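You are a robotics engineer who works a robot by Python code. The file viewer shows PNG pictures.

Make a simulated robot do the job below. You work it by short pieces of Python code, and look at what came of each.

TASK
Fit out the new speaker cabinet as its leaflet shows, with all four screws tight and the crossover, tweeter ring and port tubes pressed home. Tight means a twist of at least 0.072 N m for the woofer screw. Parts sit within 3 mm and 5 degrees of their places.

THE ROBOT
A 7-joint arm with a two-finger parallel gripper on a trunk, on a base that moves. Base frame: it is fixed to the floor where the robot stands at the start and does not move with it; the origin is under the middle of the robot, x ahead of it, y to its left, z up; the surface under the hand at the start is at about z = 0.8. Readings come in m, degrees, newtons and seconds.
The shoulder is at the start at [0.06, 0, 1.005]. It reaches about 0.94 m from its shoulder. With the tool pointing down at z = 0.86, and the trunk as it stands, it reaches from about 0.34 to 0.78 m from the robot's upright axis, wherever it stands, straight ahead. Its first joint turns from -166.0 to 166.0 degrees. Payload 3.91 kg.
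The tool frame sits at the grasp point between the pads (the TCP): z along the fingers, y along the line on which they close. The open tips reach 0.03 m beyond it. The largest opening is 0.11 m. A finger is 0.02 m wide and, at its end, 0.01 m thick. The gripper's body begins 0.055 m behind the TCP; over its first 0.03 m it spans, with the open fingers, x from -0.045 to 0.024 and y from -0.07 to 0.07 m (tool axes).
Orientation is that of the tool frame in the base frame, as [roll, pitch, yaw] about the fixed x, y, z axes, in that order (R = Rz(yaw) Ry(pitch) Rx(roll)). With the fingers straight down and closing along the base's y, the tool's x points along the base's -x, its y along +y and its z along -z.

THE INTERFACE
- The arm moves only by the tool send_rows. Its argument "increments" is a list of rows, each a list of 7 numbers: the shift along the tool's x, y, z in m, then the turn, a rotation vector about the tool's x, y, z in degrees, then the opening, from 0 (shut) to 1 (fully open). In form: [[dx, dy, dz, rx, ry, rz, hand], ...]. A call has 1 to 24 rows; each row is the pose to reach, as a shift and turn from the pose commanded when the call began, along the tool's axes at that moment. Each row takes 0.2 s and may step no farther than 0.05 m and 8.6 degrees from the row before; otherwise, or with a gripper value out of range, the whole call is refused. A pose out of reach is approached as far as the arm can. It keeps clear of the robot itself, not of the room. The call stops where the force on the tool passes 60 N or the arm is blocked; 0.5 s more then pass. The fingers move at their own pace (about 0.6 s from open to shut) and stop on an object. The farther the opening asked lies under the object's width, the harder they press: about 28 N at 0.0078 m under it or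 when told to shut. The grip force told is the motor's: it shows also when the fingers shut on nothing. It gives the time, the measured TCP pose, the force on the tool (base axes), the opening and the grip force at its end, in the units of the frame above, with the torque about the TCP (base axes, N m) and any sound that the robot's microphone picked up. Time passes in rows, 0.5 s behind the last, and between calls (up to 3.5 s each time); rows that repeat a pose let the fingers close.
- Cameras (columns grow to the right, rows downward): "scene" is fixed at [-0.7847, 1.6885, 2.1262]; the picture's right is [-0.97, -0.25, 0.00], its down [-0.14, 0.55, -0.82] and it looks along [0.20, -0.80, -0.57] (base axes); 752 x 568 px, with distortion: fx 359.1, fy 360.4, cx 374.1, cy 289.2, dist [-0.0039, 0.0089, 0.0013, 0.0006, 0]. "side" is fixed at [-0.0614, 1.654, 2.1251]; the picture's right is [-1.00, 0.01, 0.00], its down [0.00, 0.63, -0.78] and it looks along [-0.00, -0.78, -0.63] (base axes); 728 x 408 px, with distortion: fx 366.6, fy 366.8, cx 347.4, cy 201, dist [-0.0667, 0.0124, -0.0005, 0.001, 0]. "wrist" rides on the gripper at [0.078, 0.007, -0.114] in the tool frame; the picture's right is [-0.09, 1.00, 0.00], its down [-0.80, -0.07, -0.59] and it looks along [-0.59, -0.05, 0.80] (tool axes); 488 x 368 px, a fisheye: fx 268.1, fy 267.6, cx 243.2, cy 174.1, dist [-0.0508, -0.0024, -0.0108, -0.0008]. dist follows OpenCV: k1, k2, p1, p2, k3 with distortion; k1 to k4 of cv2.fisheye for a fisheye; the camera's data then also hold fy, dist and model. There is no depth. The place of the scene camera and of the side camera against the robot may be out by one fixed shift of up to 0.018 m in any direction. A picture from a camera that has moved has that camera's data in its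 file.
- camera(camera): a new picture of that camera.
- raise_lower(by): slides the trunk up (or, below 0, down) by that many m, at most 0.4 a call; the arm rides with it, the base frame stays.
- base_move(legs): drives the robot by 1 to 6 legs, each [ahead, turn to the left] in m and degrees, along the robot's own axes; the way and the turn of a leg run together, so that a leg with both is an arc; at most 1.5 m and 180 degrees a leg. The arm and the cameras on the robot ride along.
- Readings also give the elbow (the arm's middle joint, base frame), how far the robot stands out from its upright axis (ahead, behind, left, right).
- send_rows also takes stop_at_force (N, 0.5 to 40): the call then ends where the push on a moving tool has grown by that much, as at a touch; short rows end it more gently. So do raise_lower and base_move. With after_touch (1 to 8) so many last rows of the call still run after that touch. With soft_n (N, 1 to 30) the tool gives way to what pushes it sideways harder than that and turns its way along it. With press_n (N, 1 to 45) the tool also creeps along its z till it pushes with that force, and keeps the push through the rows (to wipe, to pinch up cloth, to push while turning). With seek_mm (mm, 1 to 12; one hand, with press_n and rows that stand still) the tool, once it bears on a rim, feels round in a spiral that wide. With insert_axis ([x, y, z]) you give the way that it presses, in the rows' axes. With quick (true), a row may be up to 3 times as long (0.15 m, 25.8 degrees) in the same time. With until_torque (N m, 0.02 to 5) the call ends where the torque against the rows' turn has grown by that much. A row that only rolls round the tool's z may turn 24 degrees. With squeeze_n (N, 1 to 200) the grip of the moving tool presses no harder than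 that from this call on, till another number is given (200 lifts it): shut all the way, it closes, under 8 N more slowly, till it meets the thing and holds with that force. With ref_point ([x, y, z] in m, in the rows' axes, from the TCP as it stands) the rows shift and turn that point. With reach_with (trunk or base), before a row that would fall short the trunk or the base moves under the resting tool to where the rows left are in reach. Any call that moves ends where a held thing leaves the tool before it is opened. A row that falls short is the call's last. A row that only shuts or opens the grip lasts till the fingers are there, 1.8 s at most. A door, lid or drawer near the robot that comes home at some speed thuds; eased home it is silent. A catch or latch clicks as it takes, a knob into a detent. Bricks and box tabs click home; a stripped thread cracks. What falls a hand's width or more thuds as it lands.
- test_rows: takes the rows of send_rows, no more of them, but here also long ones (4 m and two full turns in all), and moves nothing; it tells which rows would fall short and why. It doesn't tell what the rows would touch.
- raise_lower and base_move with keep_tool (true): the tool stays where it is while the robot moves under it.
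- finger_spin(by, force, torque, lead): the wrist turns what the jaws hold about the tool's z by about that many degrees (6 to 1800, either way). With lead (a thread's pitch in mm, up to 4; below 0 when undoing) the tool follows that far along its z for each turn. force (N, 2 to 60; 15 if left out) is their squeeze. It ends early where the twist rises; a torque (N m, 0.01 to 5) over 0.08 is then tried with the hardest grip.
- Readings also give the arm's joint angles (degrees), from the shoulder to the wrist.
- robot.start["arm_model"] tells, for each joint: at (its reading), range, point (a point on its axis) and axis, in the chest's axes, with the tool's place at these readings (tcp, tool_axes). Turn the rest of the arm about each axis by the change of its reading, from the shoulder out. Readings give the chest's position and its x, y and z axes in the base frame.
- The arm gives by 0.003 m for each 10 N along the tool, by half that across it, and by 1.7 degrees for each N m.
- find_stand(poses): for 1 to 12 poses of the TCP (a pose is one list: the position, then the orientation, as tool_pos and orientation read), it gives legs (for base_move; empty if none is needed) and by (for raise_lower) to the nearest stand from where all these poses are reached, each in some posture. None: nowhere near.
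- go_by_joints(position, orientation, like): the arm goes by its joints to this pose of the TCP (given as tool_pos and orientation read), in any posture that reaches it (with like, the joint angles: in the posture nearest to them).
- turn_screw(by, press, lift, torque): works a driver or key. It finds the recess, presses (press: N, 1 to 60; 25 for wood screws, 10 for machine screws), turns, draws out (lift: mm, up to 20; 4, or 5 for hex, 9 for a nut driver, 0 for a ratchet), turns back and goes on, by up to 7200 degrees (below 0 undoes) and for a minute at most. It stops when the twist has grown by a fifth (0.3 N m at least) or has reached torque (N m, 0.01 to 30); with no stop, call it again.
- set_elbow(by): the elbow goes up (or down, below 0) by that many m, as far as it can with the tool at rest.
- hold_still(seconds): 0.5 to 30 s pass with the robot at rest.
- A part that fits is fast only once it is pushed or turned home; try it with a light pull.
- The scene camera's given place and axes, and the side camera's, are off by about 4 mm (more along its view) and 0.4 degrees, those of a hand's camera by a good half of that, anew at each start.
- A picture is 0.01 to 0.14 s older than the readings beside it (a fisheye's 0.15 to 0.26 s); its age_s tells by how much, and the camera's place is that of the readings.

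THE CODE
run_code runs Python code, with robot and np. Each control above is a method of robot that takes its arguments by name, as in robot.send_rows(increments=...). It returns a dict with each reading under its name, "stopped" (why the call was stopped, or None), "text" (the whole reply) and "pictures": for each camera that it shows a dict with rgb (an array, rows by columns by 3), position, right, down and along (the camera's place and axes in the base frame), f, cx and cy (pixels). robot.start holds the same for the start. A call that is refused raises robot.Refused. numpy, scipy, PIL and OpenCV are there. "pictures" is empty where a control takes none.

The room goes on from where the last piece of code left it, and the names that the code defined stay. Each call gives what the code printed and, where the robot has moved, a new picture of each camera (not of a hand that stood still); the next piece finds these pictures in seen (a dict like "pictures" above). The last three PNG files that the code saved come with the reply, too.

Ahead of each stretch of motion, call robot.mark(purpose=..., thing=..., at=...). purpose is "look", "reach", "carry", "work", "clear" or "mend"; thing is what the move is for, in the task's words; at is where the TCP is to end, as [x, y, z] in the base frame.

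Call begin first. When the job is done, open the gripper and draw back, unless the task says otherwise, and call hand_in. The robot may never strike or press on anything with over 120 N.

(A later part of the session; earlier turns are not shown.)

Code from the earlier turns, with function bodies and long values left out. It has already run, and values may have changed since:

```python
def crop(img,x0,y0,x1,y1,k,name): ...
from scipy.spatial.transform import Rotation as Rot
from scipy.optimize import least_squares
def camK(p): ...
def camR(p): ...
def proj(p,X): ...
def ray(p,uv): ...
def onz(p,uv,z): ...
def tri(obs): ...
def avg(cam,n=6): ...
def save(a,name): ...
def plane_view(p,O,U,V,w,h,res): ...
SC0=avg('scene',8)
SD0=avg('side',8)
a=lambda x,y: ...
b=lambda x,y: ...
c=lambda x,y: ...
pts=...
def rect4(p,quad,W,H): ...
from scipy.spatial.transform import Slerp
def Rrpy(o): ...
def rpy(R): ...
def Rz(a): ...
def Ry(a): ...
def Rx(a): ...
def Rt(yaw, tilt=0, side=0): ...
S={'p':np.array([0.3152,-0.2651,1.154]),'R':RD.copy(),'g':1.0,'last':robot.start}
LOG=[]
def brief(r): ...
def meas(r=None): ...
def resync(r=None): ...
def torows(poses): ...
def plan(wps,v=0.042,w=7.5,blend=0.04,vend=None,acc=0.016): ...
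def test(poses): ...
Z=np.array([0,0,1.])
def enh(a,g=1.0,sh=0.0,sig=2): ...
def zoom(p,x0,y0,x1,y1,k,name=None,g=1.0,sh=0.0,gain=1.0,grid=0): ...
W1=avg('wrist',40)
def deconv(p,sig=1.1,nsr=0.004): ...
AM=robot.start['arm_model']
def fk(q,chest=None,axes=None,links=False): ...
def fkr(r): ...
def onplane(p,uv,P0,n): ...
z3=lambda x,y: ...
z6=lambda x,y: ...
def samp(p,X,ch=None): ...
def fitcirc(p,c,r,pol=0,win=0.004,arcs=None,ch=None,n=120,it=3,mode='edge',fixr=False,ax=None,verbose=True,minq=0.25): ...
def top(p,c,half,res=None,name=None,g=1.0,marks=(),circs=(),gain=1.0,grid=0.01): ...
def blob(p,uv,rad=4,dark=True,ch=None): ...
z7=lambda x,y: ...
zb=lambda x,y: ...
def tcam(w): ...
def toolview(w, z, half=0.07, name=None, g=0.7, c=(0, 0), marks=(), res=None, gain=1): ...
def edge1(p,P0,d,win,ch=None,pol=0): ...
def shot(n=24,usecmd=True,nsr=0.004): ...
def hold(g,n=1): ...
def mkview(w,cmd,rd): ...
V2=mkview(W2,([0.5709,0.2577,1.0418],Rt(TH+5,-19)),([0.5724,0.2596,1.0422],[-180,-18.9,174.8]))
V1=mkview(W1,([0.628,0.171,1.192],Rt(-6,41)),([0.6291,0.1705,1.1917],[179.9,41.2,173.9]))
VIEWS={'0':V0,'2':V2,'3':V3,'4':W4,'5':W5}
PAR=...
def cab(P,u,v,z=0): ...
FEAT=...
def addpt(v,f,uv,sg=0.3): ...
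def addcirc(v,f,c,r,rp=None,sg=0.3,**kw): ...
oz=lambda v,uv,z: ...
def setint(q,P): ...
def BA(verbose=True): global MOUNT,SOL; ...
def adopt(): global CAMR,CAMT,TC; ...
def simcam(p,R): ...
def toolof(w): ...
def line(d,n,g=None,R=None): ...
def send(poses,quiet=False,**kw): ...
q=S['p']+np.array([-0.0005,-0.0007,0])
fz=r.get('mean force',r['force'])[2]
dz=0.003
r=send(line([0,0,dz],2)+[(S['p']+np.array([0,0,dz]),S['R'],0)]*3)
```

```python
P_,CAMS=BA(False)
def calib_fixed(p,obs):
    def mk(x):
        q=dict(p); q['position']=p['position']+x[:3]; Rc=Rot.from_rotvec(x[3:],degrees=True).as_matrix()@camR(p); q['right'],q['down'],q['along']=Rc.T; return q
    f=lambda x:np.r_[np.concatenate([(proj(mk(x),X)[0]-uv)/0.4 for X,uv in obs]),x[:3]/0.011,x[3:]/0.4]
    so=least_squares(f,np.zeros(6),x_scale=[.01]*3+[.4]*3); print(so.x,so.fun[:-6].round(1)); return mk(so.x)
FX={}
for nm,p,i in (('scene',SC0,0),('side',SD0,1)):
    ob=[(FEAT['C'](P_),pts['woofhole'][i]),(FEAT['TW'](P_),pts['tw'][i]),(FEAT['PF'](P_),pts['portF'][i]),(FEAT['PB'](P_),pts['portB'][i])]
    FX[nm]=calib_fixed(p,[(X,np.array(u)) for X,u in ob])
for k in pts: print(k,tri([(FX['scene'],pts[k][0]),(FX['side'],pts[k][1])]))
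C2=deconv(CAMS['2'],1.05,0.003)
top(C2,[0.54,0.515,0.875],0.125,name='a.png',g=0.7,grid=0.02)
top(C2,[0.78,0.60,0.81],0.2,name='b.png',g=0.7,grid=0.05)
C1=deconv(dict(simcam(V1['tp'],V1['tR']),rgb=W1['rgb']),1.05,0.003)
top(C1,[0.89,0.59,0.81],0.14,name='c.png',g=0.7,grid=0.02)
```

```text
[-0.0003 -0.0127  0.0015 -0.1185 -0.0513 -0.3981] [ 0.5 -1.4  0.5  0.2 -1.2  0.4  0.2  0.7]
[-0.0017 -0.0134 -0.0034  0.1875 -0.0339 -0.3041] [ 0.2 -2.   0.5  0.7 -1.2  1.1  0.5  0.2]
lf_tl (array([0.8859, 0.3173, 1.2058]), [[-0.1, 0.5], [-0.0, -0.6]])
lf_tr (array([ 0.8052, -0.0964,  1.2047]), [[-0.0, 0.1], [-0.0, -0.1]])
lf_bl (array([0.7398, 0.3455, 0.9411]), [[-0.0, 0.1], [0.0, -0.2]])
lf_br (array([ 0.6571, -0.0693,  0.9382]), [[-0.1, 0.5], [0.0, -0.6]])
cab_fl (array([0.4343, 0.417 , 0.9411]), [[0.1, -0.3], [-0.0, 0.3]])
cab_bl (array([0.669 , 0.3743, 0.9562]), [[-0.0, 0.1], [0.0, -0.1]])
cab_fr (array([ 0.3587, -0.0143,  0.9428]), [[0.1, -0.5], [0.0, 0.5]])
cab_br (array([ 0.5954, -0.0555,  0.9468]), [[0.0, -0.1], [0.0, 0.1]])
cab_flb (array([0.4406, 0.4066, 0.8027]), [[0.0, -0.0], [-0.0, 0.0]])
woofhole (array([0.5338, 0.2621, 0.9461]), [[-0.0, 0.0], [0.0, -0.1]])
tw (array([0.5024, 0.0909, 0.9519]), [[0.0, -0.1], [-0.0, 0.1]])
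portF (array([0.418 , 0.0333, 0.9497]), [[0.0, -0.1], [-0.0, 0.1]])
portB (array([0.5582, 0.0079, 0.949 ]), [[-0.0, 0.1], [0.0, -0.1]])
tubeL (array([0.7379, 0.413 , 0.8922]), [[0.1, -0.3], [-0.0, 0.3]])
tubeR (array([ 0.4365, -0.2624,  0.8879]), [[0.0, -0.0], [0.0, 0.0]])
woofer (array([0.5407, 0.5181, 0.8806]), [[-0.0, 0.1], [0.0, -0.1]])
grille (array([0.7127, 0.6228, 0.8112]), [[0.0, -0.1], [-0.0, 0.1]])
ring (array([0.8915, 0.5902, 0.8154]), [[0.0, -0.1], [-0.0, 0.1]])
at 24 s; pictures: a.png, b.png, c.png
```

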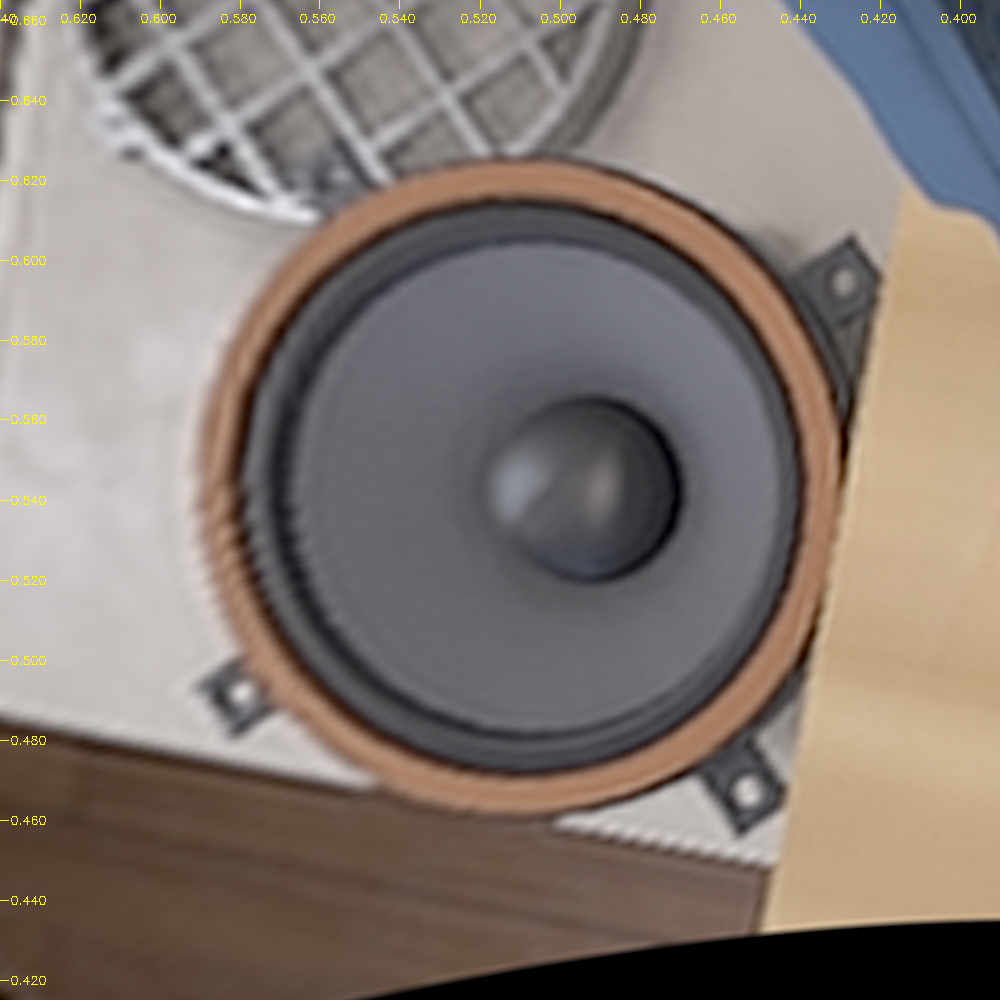

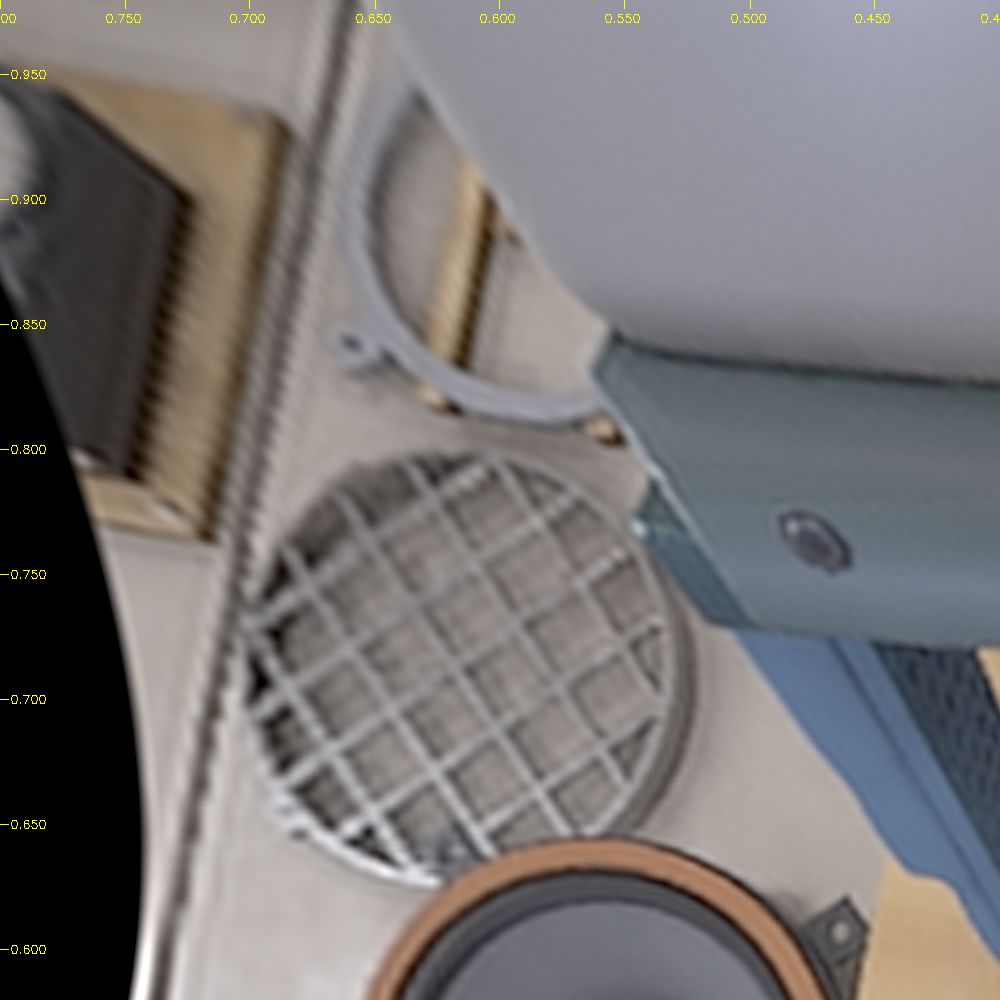

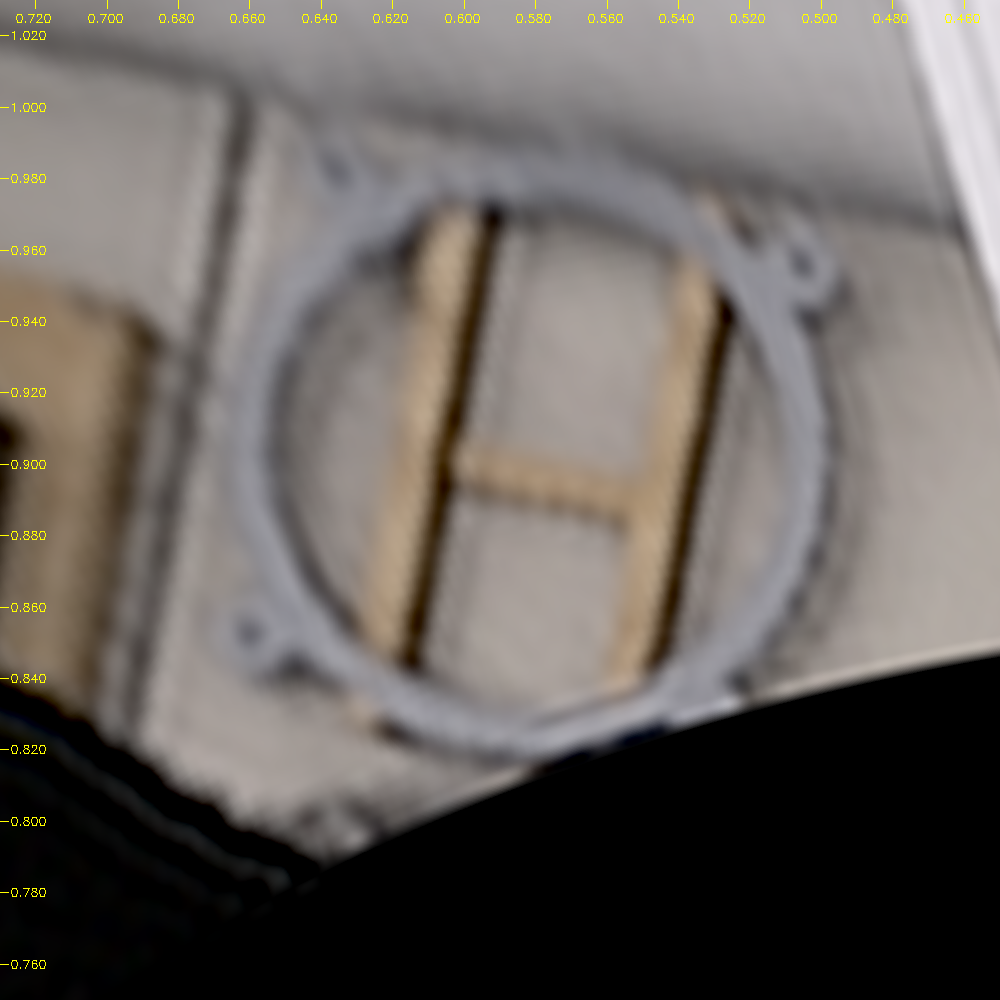

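```python
sd4=lambda x,y:(240+(x+.5)/4-.5,60+(y+.5)/4-.5); sc4=lambda x,y:(240+(x+.5)/4-.5,170+(y+.5)/4-.5)
for k,(u,v) in {'plat_fl':((151,567),(246,648)),'plat_rl':((343,592),(470,645)),'plat_fl_b':((157,610),(250,690)),'base_fl':((164,830),(229,916)),'base_rl':((434,895),(537,918)),'base_fr':((260,672),(252,734)),'leg1':((104,655),(220,778)),'leg2':((138,640),(240,752))}.items():
    print(k,tri([(FX['scene'],sc4(*u)),(FX['side'],sd4(*v))]))
print('plat_fr',onz(FX['side'],sd4(263,492),0.845))
print('legs left',tri([(FX['scene'],(190,470)),(FX['side'],(229,405))]),tri([(FX['scene'],(205,461)),(FX['side'],(241,392))]))
TH=P_['ca']; U=np.array([np.cos(np.radians(TH)),np.sin(np.radians(TH)),0]); V=np.array([-U[1],U[0],0])
uv=lambda X:np.array([np.array(X)[:2]@U[:2],np.array(X)[:2]@V[:2]])
C0=deconv(CAMS['0'],1.05,0.006); C3=deconv(CAMS['3'],1.05,0.004)
e=onz(C0,[c(457,66),c(700,84),c(900,120),c(200,92)] if False else [(182.5,26),(280,33),(360,48),(80,36)],0.8); print('edge',[uv(x) for x in e])
print('wall',uv([1.0,0.66]),uv([0.97,0.47]))
bl=tri([(C3,z3(59,563)),(C1,(53,37))]); print('blue ring',bl,uv(bl[0]))
for k,X in {'gasket':[0.895,0.582],'grille':[0.713,0.618],'woofer':[0.542,0.51],'tubeL':[0.738,0.41],'C':FEAT['C'](P_),'PF':FEAT['PF'](P_),'PB':FEAT['PB'](P_),'TW':FEAT['TW'](P_)}.items(): print(k,uv(X))
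sx=onz(C0,[zb(159,240),zb(151,348),zb(143,456),zb(134,558)],0.825); print(sx,[uv(x) for x in sx])
for k,(u,v) in {'tweeter':((803,728),(362,447)),'sdtip':((150,950),(14,255)),'sdend':((803,912),(292,545)),'tube':((499,603),(202,160))}.items():
    t=tri([(C0,zb(*u)),(C3,z3(*v))]); print(k,t,uv(t[0]))
zoom(SD0,100,225,250,330,8,'a.png',g=0.8); zoom(SC0,95,290,215,370,10,'b.png',g=0.8)
```

```text
plat_fl (array([0.1647, 0.2117, 0.8285]), [[-0.0, 0.1], [0.0, -0.1]])
plat_rl (array([-0.1297,  0.2052,  0.83  ]), [[-0.2, 0.7], [0.0, -0.8]])
plat_fl_b (array([0.1652, 0.2155, 0.753 ]), [[0.1, -0.3], [-0.0, 0.3]])
base_fl (array([0.2401, 0.2043, 0.2474]), [[0.2, -0.6], [-0.0, 0.7]])
base_rl (array([-0.2445,  0.2121,  0.2397]), [[0.3, -1.3], [0.0, 1.4]])
base_fr (array([ 0.2363, -0.1973,  0.2491]), [[0.0, -0.2], [-0.0, 0.2]])
leg1 (array([0.1924, 0.342 , 0.7442]), [[-0.9, 2.8], [0.3, -3.2]])
leg2 (array([0.1742, 0.279 , 0.7243]), [[-0.8, 2.5], [0.2, -2.9]])
plat_fr [[ 0.1663 -0.1119  0.845 ]]
legs left (array([ 0.5931,  0.8026, -0.023 ]), [[0.2, -0.4], [-0.1, 0.4]]) (array([ 0.5396,  0.7302, -0.023 ]), [[0.2, -0.5], [-0.1, 0.6]])
edge [array([ 0.3239, -0.3099]), array([ 0.3236, -0.1428]), array([0.32  , 0.0086]), array([ 0.326 , -0.5241])]
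wall [0.8596 0.8347] [0.8655 0.6424]
blue ring (array([ 0.7597, -0.2797,  0.7986]), [[-0.7, 0.3], [0.2, -0.6]]) [ 0.7985 -0.1333]
gasket [0.771  0.7385]
grille [0.5855 0.7399]
woofer [0.4376 0.602 ]
tubeL [0.6488 0.5402]
C [0.476  0.3543]
PF [0.4066 0.1128]
PB [0.5453 0.1128]
TW [0.476  0.1824]
[[ 0.3594 -0.3305  0.825 ]
 [ 0.3877 -0.3364  0.825 ]
 [ 0.4169 -0.3428  0.825 ]
 [ 0.4458 -0.3497  0.825 ]] [array([ 0.4147, -0.2578]), array([ 0.4435, -0.2584]), array([ 0.4735, -0.2592]), array([ 0.5031, -0.2605])]
tweeter (array([ 0.5081, -0.1747,  0.8337]), [[-0.0, -0.0], [0.0, 0.1]]) [ 0.5318 -0.077 ]
sdtip (array([ 0.5944, -0.3722,  0.8013]), [[0.2, 0.3], [0.2, -0.7]]) [ 0.6533 -0.255 ]
sdend (array([ 0.5809, -0.1705,  0.8213]), [[-0.1, -0.1], [0.1, 0.3]]) [ 0.6025 -0.0593]
tube (array([ 0.436 , -0.2559,  0.886 ]), [[-0.1, -0.2], [-0.3, 0.5]]) [ 0.476  -0.1702]
at 24 s; pictures: a.png, b.png
```

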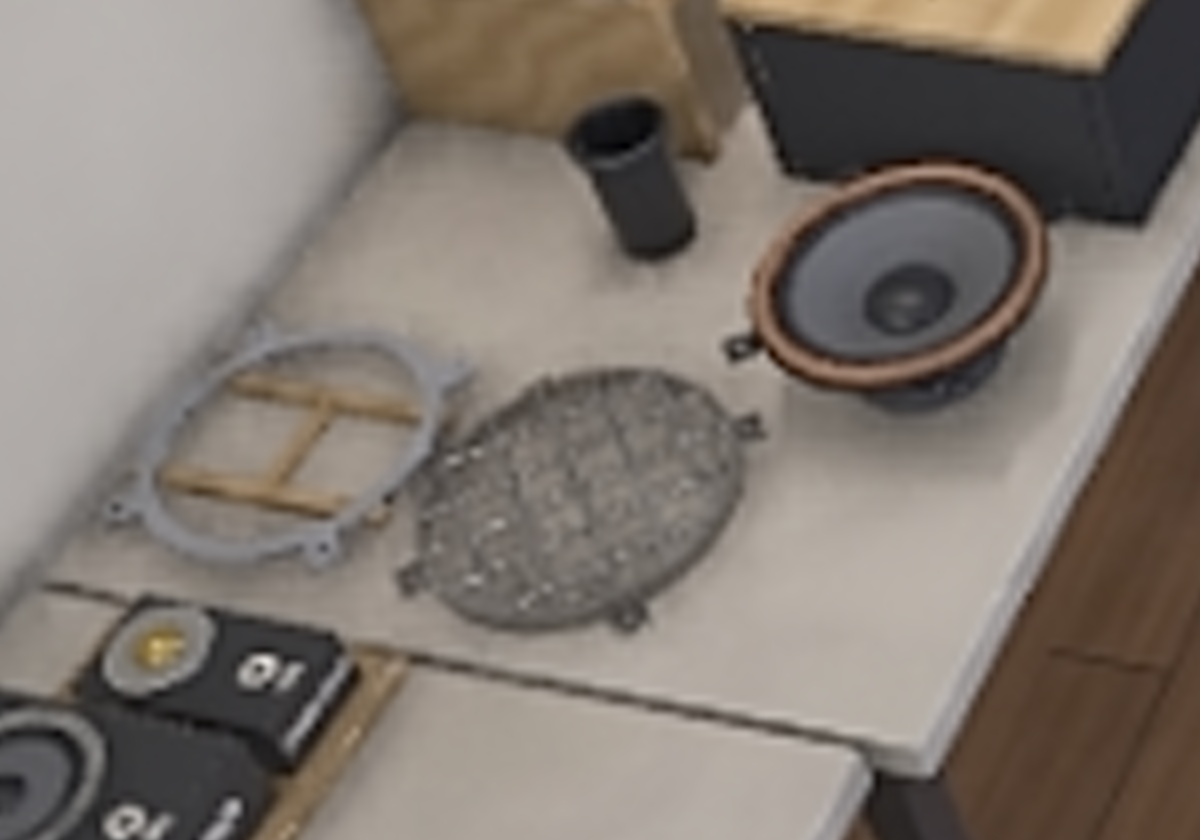

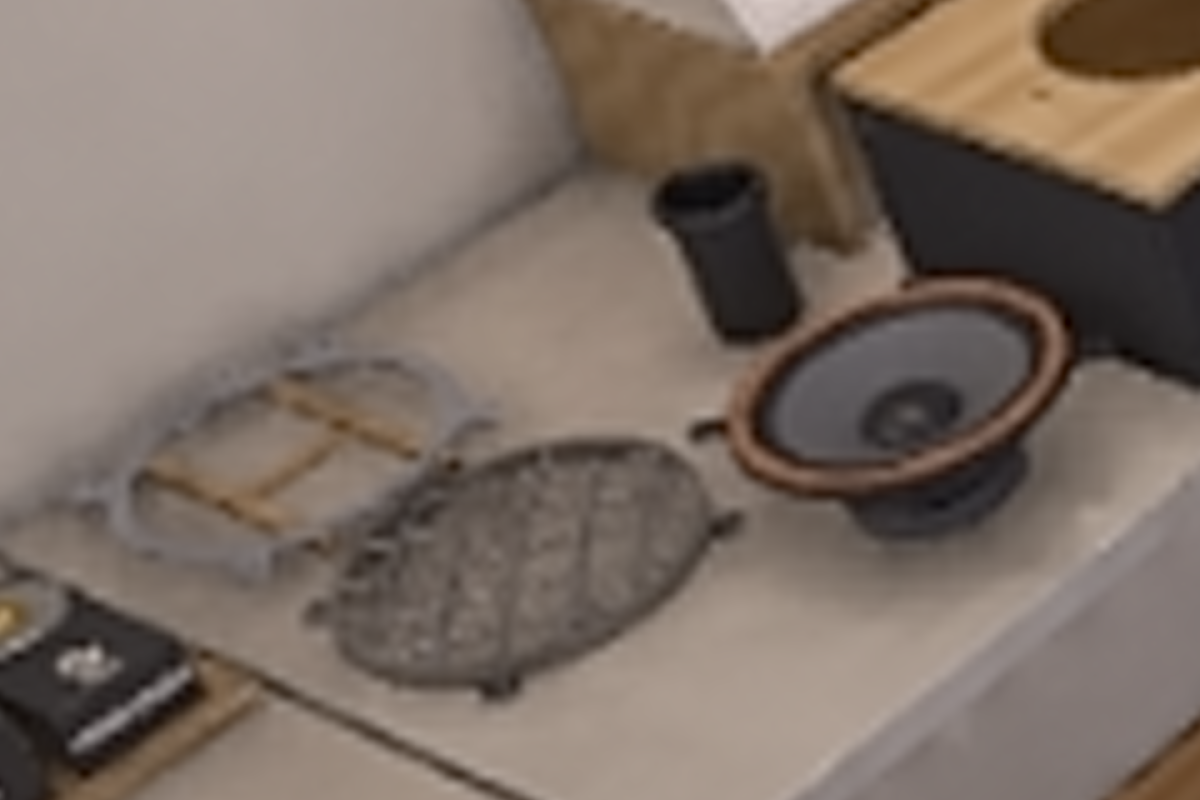

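```python
def drive(legs,st):
    x,y,h=st; out=[(x,y,h)]
    for d,t in legs:
        for i in range(40):
            hm=np.radians(h+t/80); x+=d/40*np.cos(hm); y+=d/40*np.sin(hm); h+=t/40; out.append((x,y,h))
    return np.array(out)
def clear(path):
    m=-1
    for x,y,h in path:
        for cx,cy in ((.17,.215),(.17,-.14),(-.13,-.14),(-.25,-.07)):
            m=max(m,uv(np.array([x,y,0])+Rz(h)@np.array([cx,cy,0]))[0])
    return 0.322-m
for t1 in (35,45,55):
    so=least_squares(lambda q:uv(drive([(q[0],t1),(q[1],90+TH-t1)],(0,0,0))[-1][:2])-np.array([0.125,0.32]),[0.05,0.3])
    L=[(so.x[0],t1),(so.x[1],90+TH-t1)]; pa=drive(L,(0,0,0)); print(L,pa[-1],clear(pa))
def ik(p,R,q0,base,cz=1.005):
    A=Rz(base[2]); ch=np.array([base[0],base[1],cz]); lo,hi=np.array(AM['range']).T
    def f(q):
        p_,R_=fk(q,ch,A.T); return np.r_[(p_-p)*1000,Rot.from_matrix(R_.T@R).as_rotvec(degrees=True)*5,(q-q0)*0.002,q[2]*0.01]
    so=least_squares(f,np.clip(q0,lo+1,hi-1),bounds=(lo,hi)); return so.x.round(0),round(float(np.linalg.norm(so.fun[:6])),1)
B=pa[-1]; q0=np.array([80,30,0,90,0,60,0.])
W=lambda u,v,z:u*U+v*V+z*Z
for nm,p,y in (('gasket',W(.693,.7385,.84),79),('gasket',W(.693,.7385,.84),-101),('gask place',W(.42,.30,.98),125),('gask place',W(.42,.41,.98),35),('woofer',W(.4376,.52,.9),-10)):
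    print(nm,y,ik(p,Rt(y),q0,B))
```

```text
[(np.float64(-0.007616181900091924), 35), (np.float64(0.35812545933993367), np.float64(44.26920401682591))] [ 0.1824  0.2911 79.2692] 0.03351926586755449
[(np.float64(0.04049725426185605), 45), (np.float64(0.3169310291412832), np.float64(34.26920401682591))] [ 0.1824  0.2911 79.2692] 0.03577701198396843
[(np.float64(0.08952385752299027), 55), (np.float64(0.27484533766457797), np.float64(24.26920401682591))] [ 0.1824  0.2911 79.2692] 0.03889060281934731
gasket 79 (array([ 58.,  58.,   1.,  59.,  -1.,  63., -57.]), 0.0)
gasket -101 (array([ 57.,  58.,  -2.,  59.,   2.,  63., 122.]), 0.0)
gask place 125 (array([ 104.,   -3.,   -1.,  134.,   -0.,   49., -151.]), 0.0)
gask place 35 (array([ 84.,  -4.,  -0., 136.,  -0.,  49., -40.]), 0.0)
woofer -10 (array([ 66.,  11.,   0., 134.,  -0.,  35.,  23.]), 0.0)
at 24 s; pictures: none, as the robot has not moved
```

```python
robot.mark(purpose='clear',thing='crossover',at=[0.585,0.39,1.07])
p=S['p'].copy(); R=S['R']; p0=p+np.array([0,-0.0006,-0.0015])
pl=[(p0,R,0.44)]*2
S_=dict(S); S['p']=p0; S['g']=0.44
pl+=plan([([p[0],p[1],1.02],R,0.44),([0.585,0.39,1.07],R,0.3)],blend=0.03,acc=0.012); S.update(S_)
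r=send(pl)
robot.mark(purpose='reach',thing='gasket ring',at=[0.818,0.595,0.84])
r=robot.base_move(legs=[[0.09,55],[0.275,24.3]],keep_tool=True); S['last']=r; print(r['text'])
```

```text
time_s: 27.1 | tool_pos: [0.5854, 0.3902, 1.0691] | orientation: [179.7, 0.0, -100.8] | force: [0.2, -0.7, -0.1] | torque: [0.01, -0.01, -0.01] | opening: 0.0336 | finger_force: 0.0 | joint angles: [-28.7, 48.3, 21.5, 42.7, -15.6, 91.2, -36.2] | joints allow a turn about the tool's z of: [220.0, -140.0] | robot x, y, heading: [0.0021, -0.0002, -0.2]
  cmd [0.585 0.39  1.07 ] err [ 0.4  0.2 -0.9]
time_s: 41.1
tool_pos: [0.586, 0.3941, 1.0702]
orientation: [-179.9, 0.2, -100.5]
force: [-0.8, 0.5, 0.4]
torque: [-0.04, -0.01, -0.02]
opening: 0.0336
finger_force: 0.0
joint angles: [55.8, 2.6, -17.1, 111.6, 1.1, 65.8, -74.2]
elbow: [0.253, 0.36, 1.3811]
trunk travel left (down, up): [-0.45, 0.16]
robot x, y, heading: [0.1908, 0.292, 78.6]
stands out: [0.253, 0.25, 0.258, 0.427]
chest position: [0.1868, 0.2919, 1.0049]
chest axes: [[0.1974, 0.9803, 0.0001], [-0.9803, 0.1974, -0.0001], [-0.0001, -0.0001, 1.0]]
at 41 s; pictures: scene, wrist, side
```

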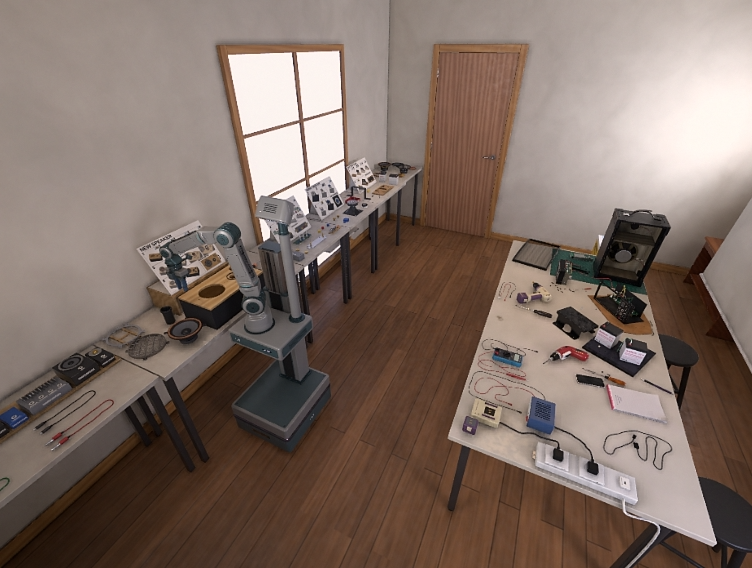

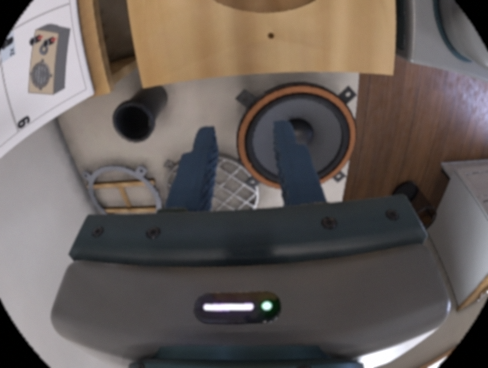

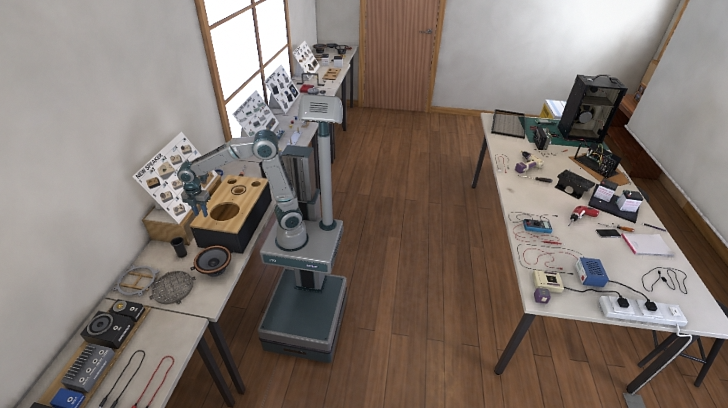

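```python
resync()
W8,D8=shot(usecmd=False); S['p'],S['R']=W8['tp'].copy(),W8['tR'].copy()
VIEWS['8']=W8; addpt('8','S2',blob(W8,(271,36),5),0.3)
zoom(D8,60,60,380,220,4.6,'a.png',g=0.7)
R=Rt(79.3); p=np.array([0.818,0.597,0.915])
pl=plan([([0.77,0.575,0.99],R,0.25),(p,R,0.22)],blend=0.05); test(pl)
r=send(pl)
W9,D9=shot(); VIEWS['9']=W9
zoom(D9,0,0,488,230,3,'b.png',g=0.7)
top(D9,[0.82,0.59,0.812],0.2,name='c.png',g=0.7,grid=0.02)
```

```text
pose [0.5862 0.3933 1.07  ] [-179.94    0.27 -100.53] cam-cmd [ 0.3696 -1.6555 -0.3424]
11 rows: every row is in reach
time_s: 44.0 | tool_pos: [0.8203, 0.5987, 0.9139] | orientation: [-179.9, 0.0, -100.6] | force: [-1.3, -0.5, 0.0] | torque: [0.0, 0.02, -0.03] | opening: 0.0246 | finger_force: 0.0 | joint angles: [51.8, 53.3, -10.7, 57.2, 9.0, 70.1, -62.1] | joints allow a turn about the tool's z of: [250.0, -130.0] | robot x, y, heading: [0.1908, 0.292, 78.6]
  cmd [0.818 0.597 0.915] err [ 2.3  1.7 -1.1]
pose [0.8196 0.5978 0.9146] [-179.89   -0.02 -100.69] cam-cmd [ 2.4753  0.8308 -0.1446]
at 44 s; pictures: scene, wrist, side, a.png, b.png, c.png
```

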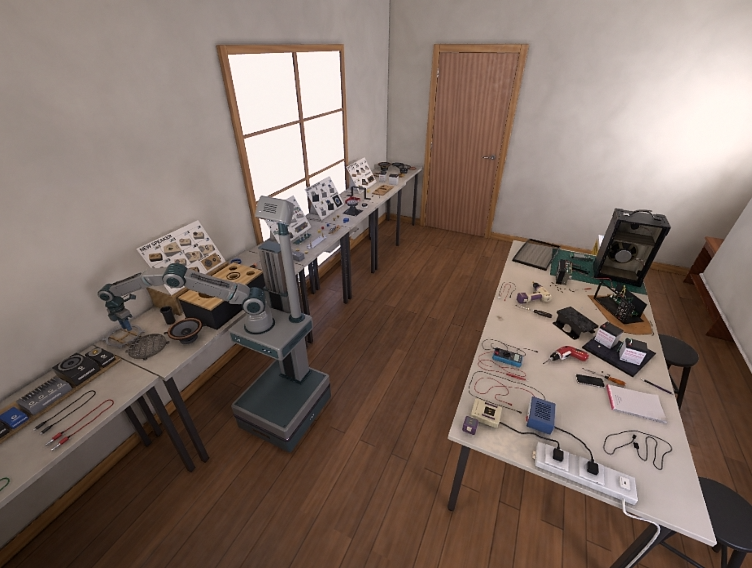

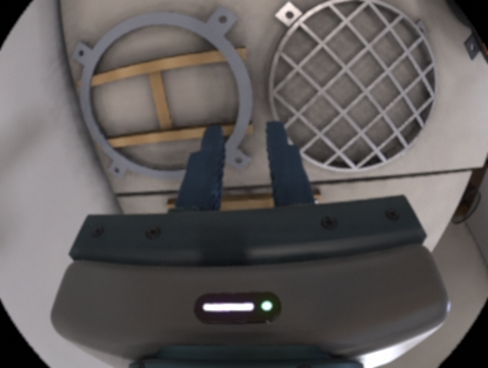

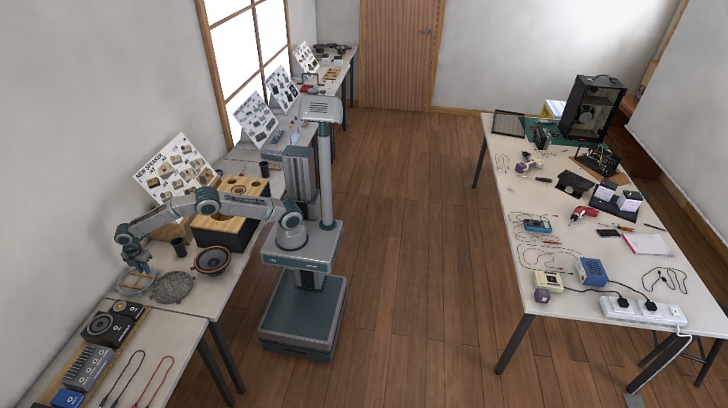

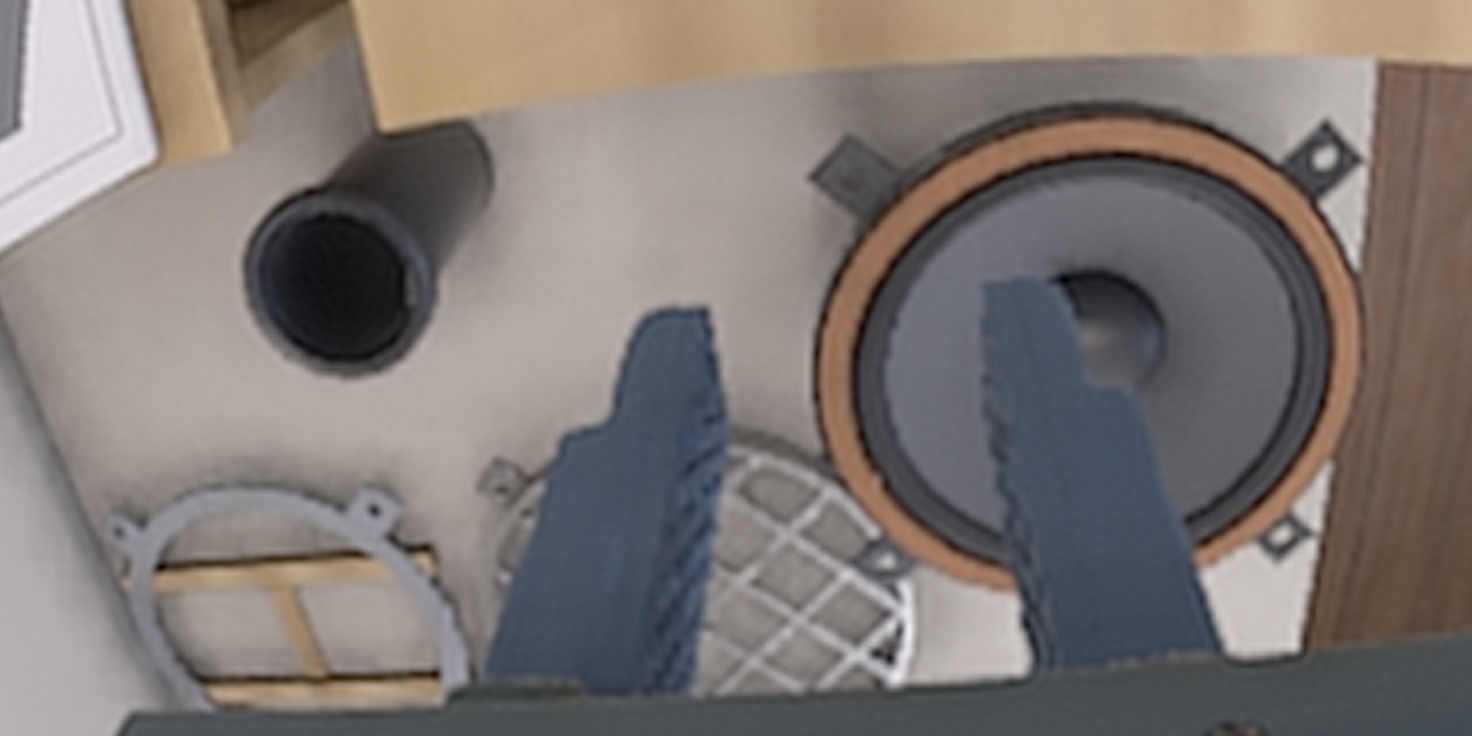

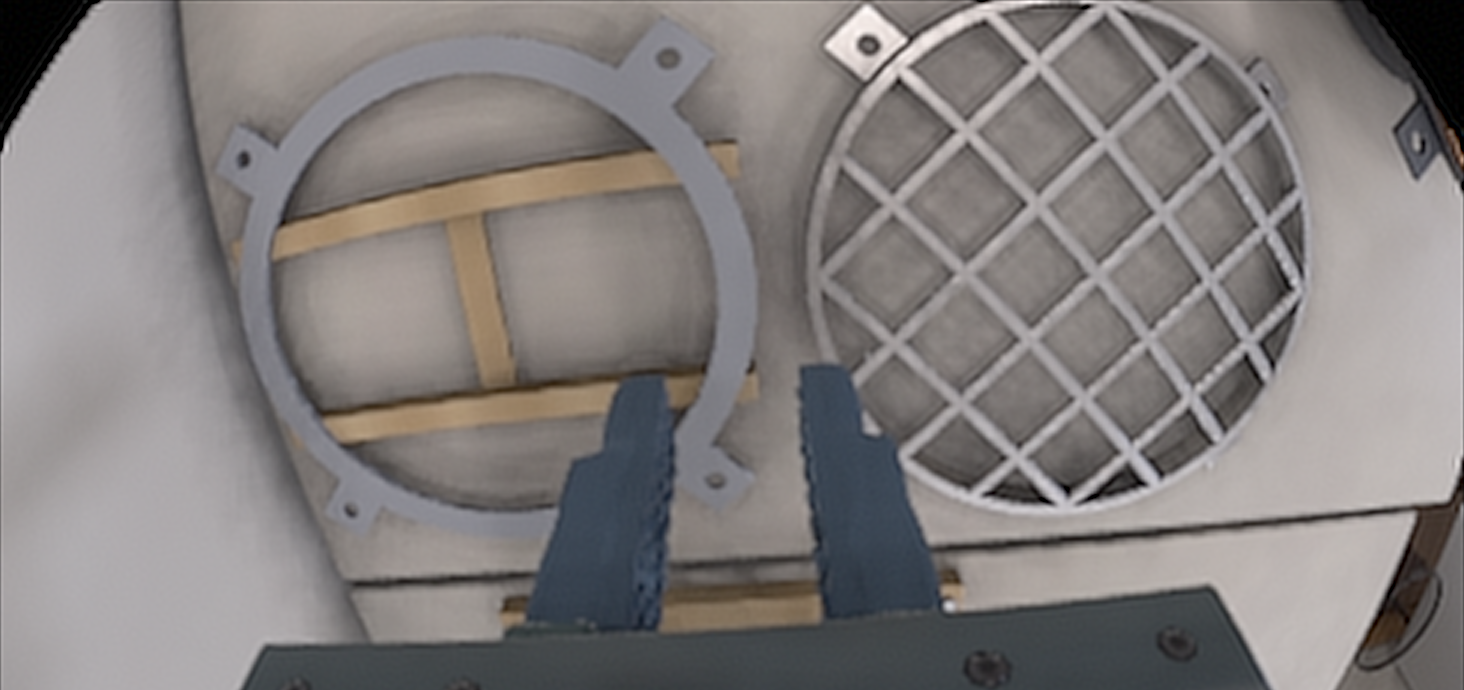

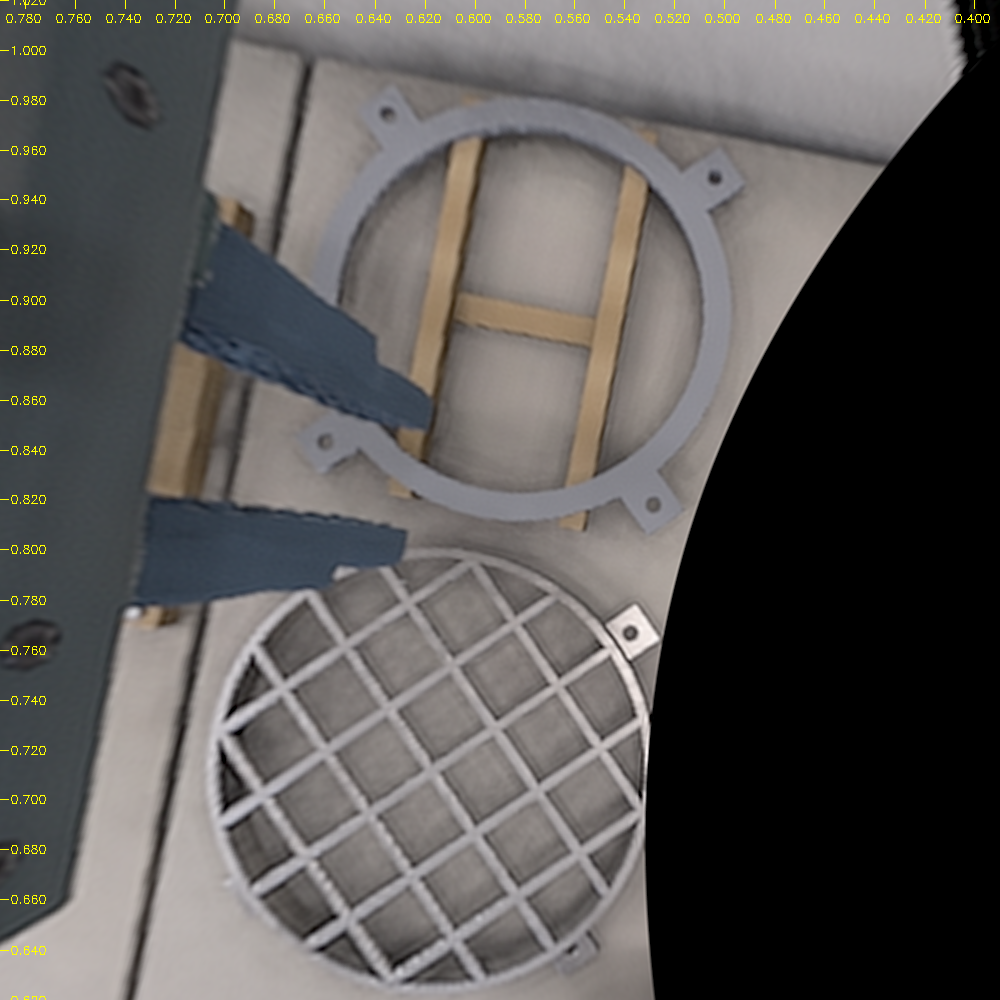

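```python
def ear(pre,k): return lambda P:np.array([P[pre+'x']+P['rb']*np.cos(np.radians(P[pre+'a']+90*k)),P[pre+'y']+P['rb']*np.sin(np.radians(P[pre+'a']+90*k)),P[pre+'z']])
for pre,(x,y,z,a_) in {'g':(0.896,0.582,0.812,34),'r':(0.713,0.618,0.803,33),'w':(0.541,0.513,0.87,35)}.items():
    PAR.update({pre+'x':(x,1),pre+'y':(y,1),pre+'z':(z,1),pre+'a':(a_,100)})
    for k in range(4): FEAT[pre+str(k)]=ear(pre,k)
z46=lambda x,y:(60+(x+.5)/4.6-.5,60+(y+.5)/4.6-.5)
VIEWS['1']=V1
for f,u in (('g0',z3(351,511)),('g1',z3(715,481)),('g2',z3(668,58)),('g3',z3(243,159))): addpt('9',f,blob(W9,u,4),0.4)
addpt('9','r3',blob(W9,z3(869,45),4),0.4)
addpt('8','g2',blob(W8,z46(374,511),3),0.4); addpt('8','g3',blob(W8,z46(119,529),2),0.6); addpt('8','r3',z46(503,482),0.7)
for f,X in (('g0',[0.985,0.634,.81]),('g3',[0.957,0.504,.81]),('g1',[0.853,0.661,.81])): addpt('1',f,proj(C1,X)[0],0.6)
addpt('8','w2',blob(W8,z46(1322,157),3,dark=False),0.4); addpt('8','w1',blob(W8,z46(1282,538),2,dark=False),0.5)
for f,u in (('w2',z3(1166,76)),('w1',z3(1366,146)),('w3',z3(1163,370))): addpt('2',f,blob(V2,u,2,dark=False),0.5)
addpt('9','w0',blob(W9,z3(1417,143),2,dark=False),0.6)
addpt('9','r2',z3(1266,85),1.0)
PAR['rz']=(0.803,0.002)
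P_,CAMS=BA(); adopt()
c9=CAMS['9']; gc=np.array([P_['gx'],P_['gy'],P_['gz']])
fitcirc(c9,gc,0.085,pol=1,win=0.003,arcs=[(150,200),(230,290)]); fitcirc(c9,gc,0.073,win=0.003,arcs=[(150,200),(230,290),(-20,0)])
zoom(D9,195,30,300,135,10,'a.png',g=0.8)
zoom(D9,70,5,175,110,10,'b.png',g=0.8)
```

```text
{'cx': 0.5335, 'cy': 0.2604, 'cz': 0.9472, 'ca': -10.5801, 'rb': 0.0953, 'rh': 0.0732, 'pz': 0.8136, 'pd': 0.0364, 'tv': -0.1734, 'pv': -0.2439, 'pu': 0.0703, 'rp': 0.0248, 'rt': 0.0383, 'tz': 0.0024, 'ev': -0.3, 'eu': 0.12, 'tipz': 0.0287, 'tipx': -0.0003, 'fs': 0.9996, 'dk': 0.001, 'dcx': -0.2598, 'dcy': 2.8212, 'gx': 0.8944, 'gy': 0.5811, 'gz': 0.813, 'ga': 34.1142, 'rx': 0.7099, 'ry': 0.6119, 'rz': 0.8032, 'ra': 36.2249, 'wx': 0.5404, 'wy': 0.5175, 'wz': 0.8652, 'wa': 35.9393}
mount [  77.4635    5.9317 -113.3922] [ 0.1868 -0.8602 -0.133 ] cost 229.93266010027457
0 [ 0.42 -0.77 -0.37] [-0.17 -0.05 -0.26] [('S1', [-0.5, 0.1]), ('S3', [-0.2, 0.7]), ('TW', [0.0, -0.1]), ('PF', [-0.4, -0.2])]
2 [-0.15  0.81 -0.01] [ 0.13 -0.04  0.07] [('S1', [-0.2, -0.2]), ('S2', [0.0, 0.2]), ('S3', [0.1, -0.4]), ('P1', [-0.2, 0.0]), ('P2', [-0.3, 0.1]), ('TW', [0.0, 0.0]), ('PF', [0.0, 0.2]), ('PB', [0.2, 0.2]), ('w2', [1.4, 4.0]), ('w1', [0.3, -1.9]), ('w3', [2.2, -1.7])]
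3 [-0.  0. -0.] [ 0. -0.  0.] []
4 [ 0. -0.  0.] [-0.  0. -0.] []
5 [-0.11  0.11  3.07] [-0.   -0.   -0.04] [('S3', [-0.2, 0.2]), ('S4', [0.2, 0.2]), ('P1', [0.0, -0.0]), ('C', [0.1, -0.4])]
6 [-0.47 -0.45 -2.21] [-0.08 -0.13 -0.02] [('S3', [0.1, -0.2]), ('S4', [-0.4, -0.3]), ('C', [0.4, 0.2])]
8 [ 0.51  2.52 -0.04] [ 0.    0.23 -0.32] [('S2', [-0.1, 0.9]), ('g2', [0.1, -1.2]), ('g3', [-0.7, -0.7]), ('r3', [-2.0, -1.4]), ('w2', [-0.4, 0.8]), ('w1', [2.2, -0.3])]
9 [-0.18 -2.27 -0.53] [ 0.15 -0.12  0.62] [('g0', [-0.1, 0.0]), ('g1', [1.6, 1.2]), ('g2', [-1.6, 0.9]), ('g3', [0.2, -1.5]), ('r3', [0.3, 0.3]), ('w0', [0.2, -4.3]), ('r2', [-0.1, 0.0])]
1 [-0.02  0.05  0.07] [ 0.05 -0.    0.02] [('g0', [0.6, 0.0]), ('g3', [-0.4, -0.1]), ('g1', [0.1, 0.2])]
circ [0.8942 0.5795 0.813 ] r 0.0859 n 33 mad 0.41
circ [0.8952 0.5798 0.813 ] r 0.0725 n 44 mad 0.09
at 44 s; pictures: a.png, b.png
```

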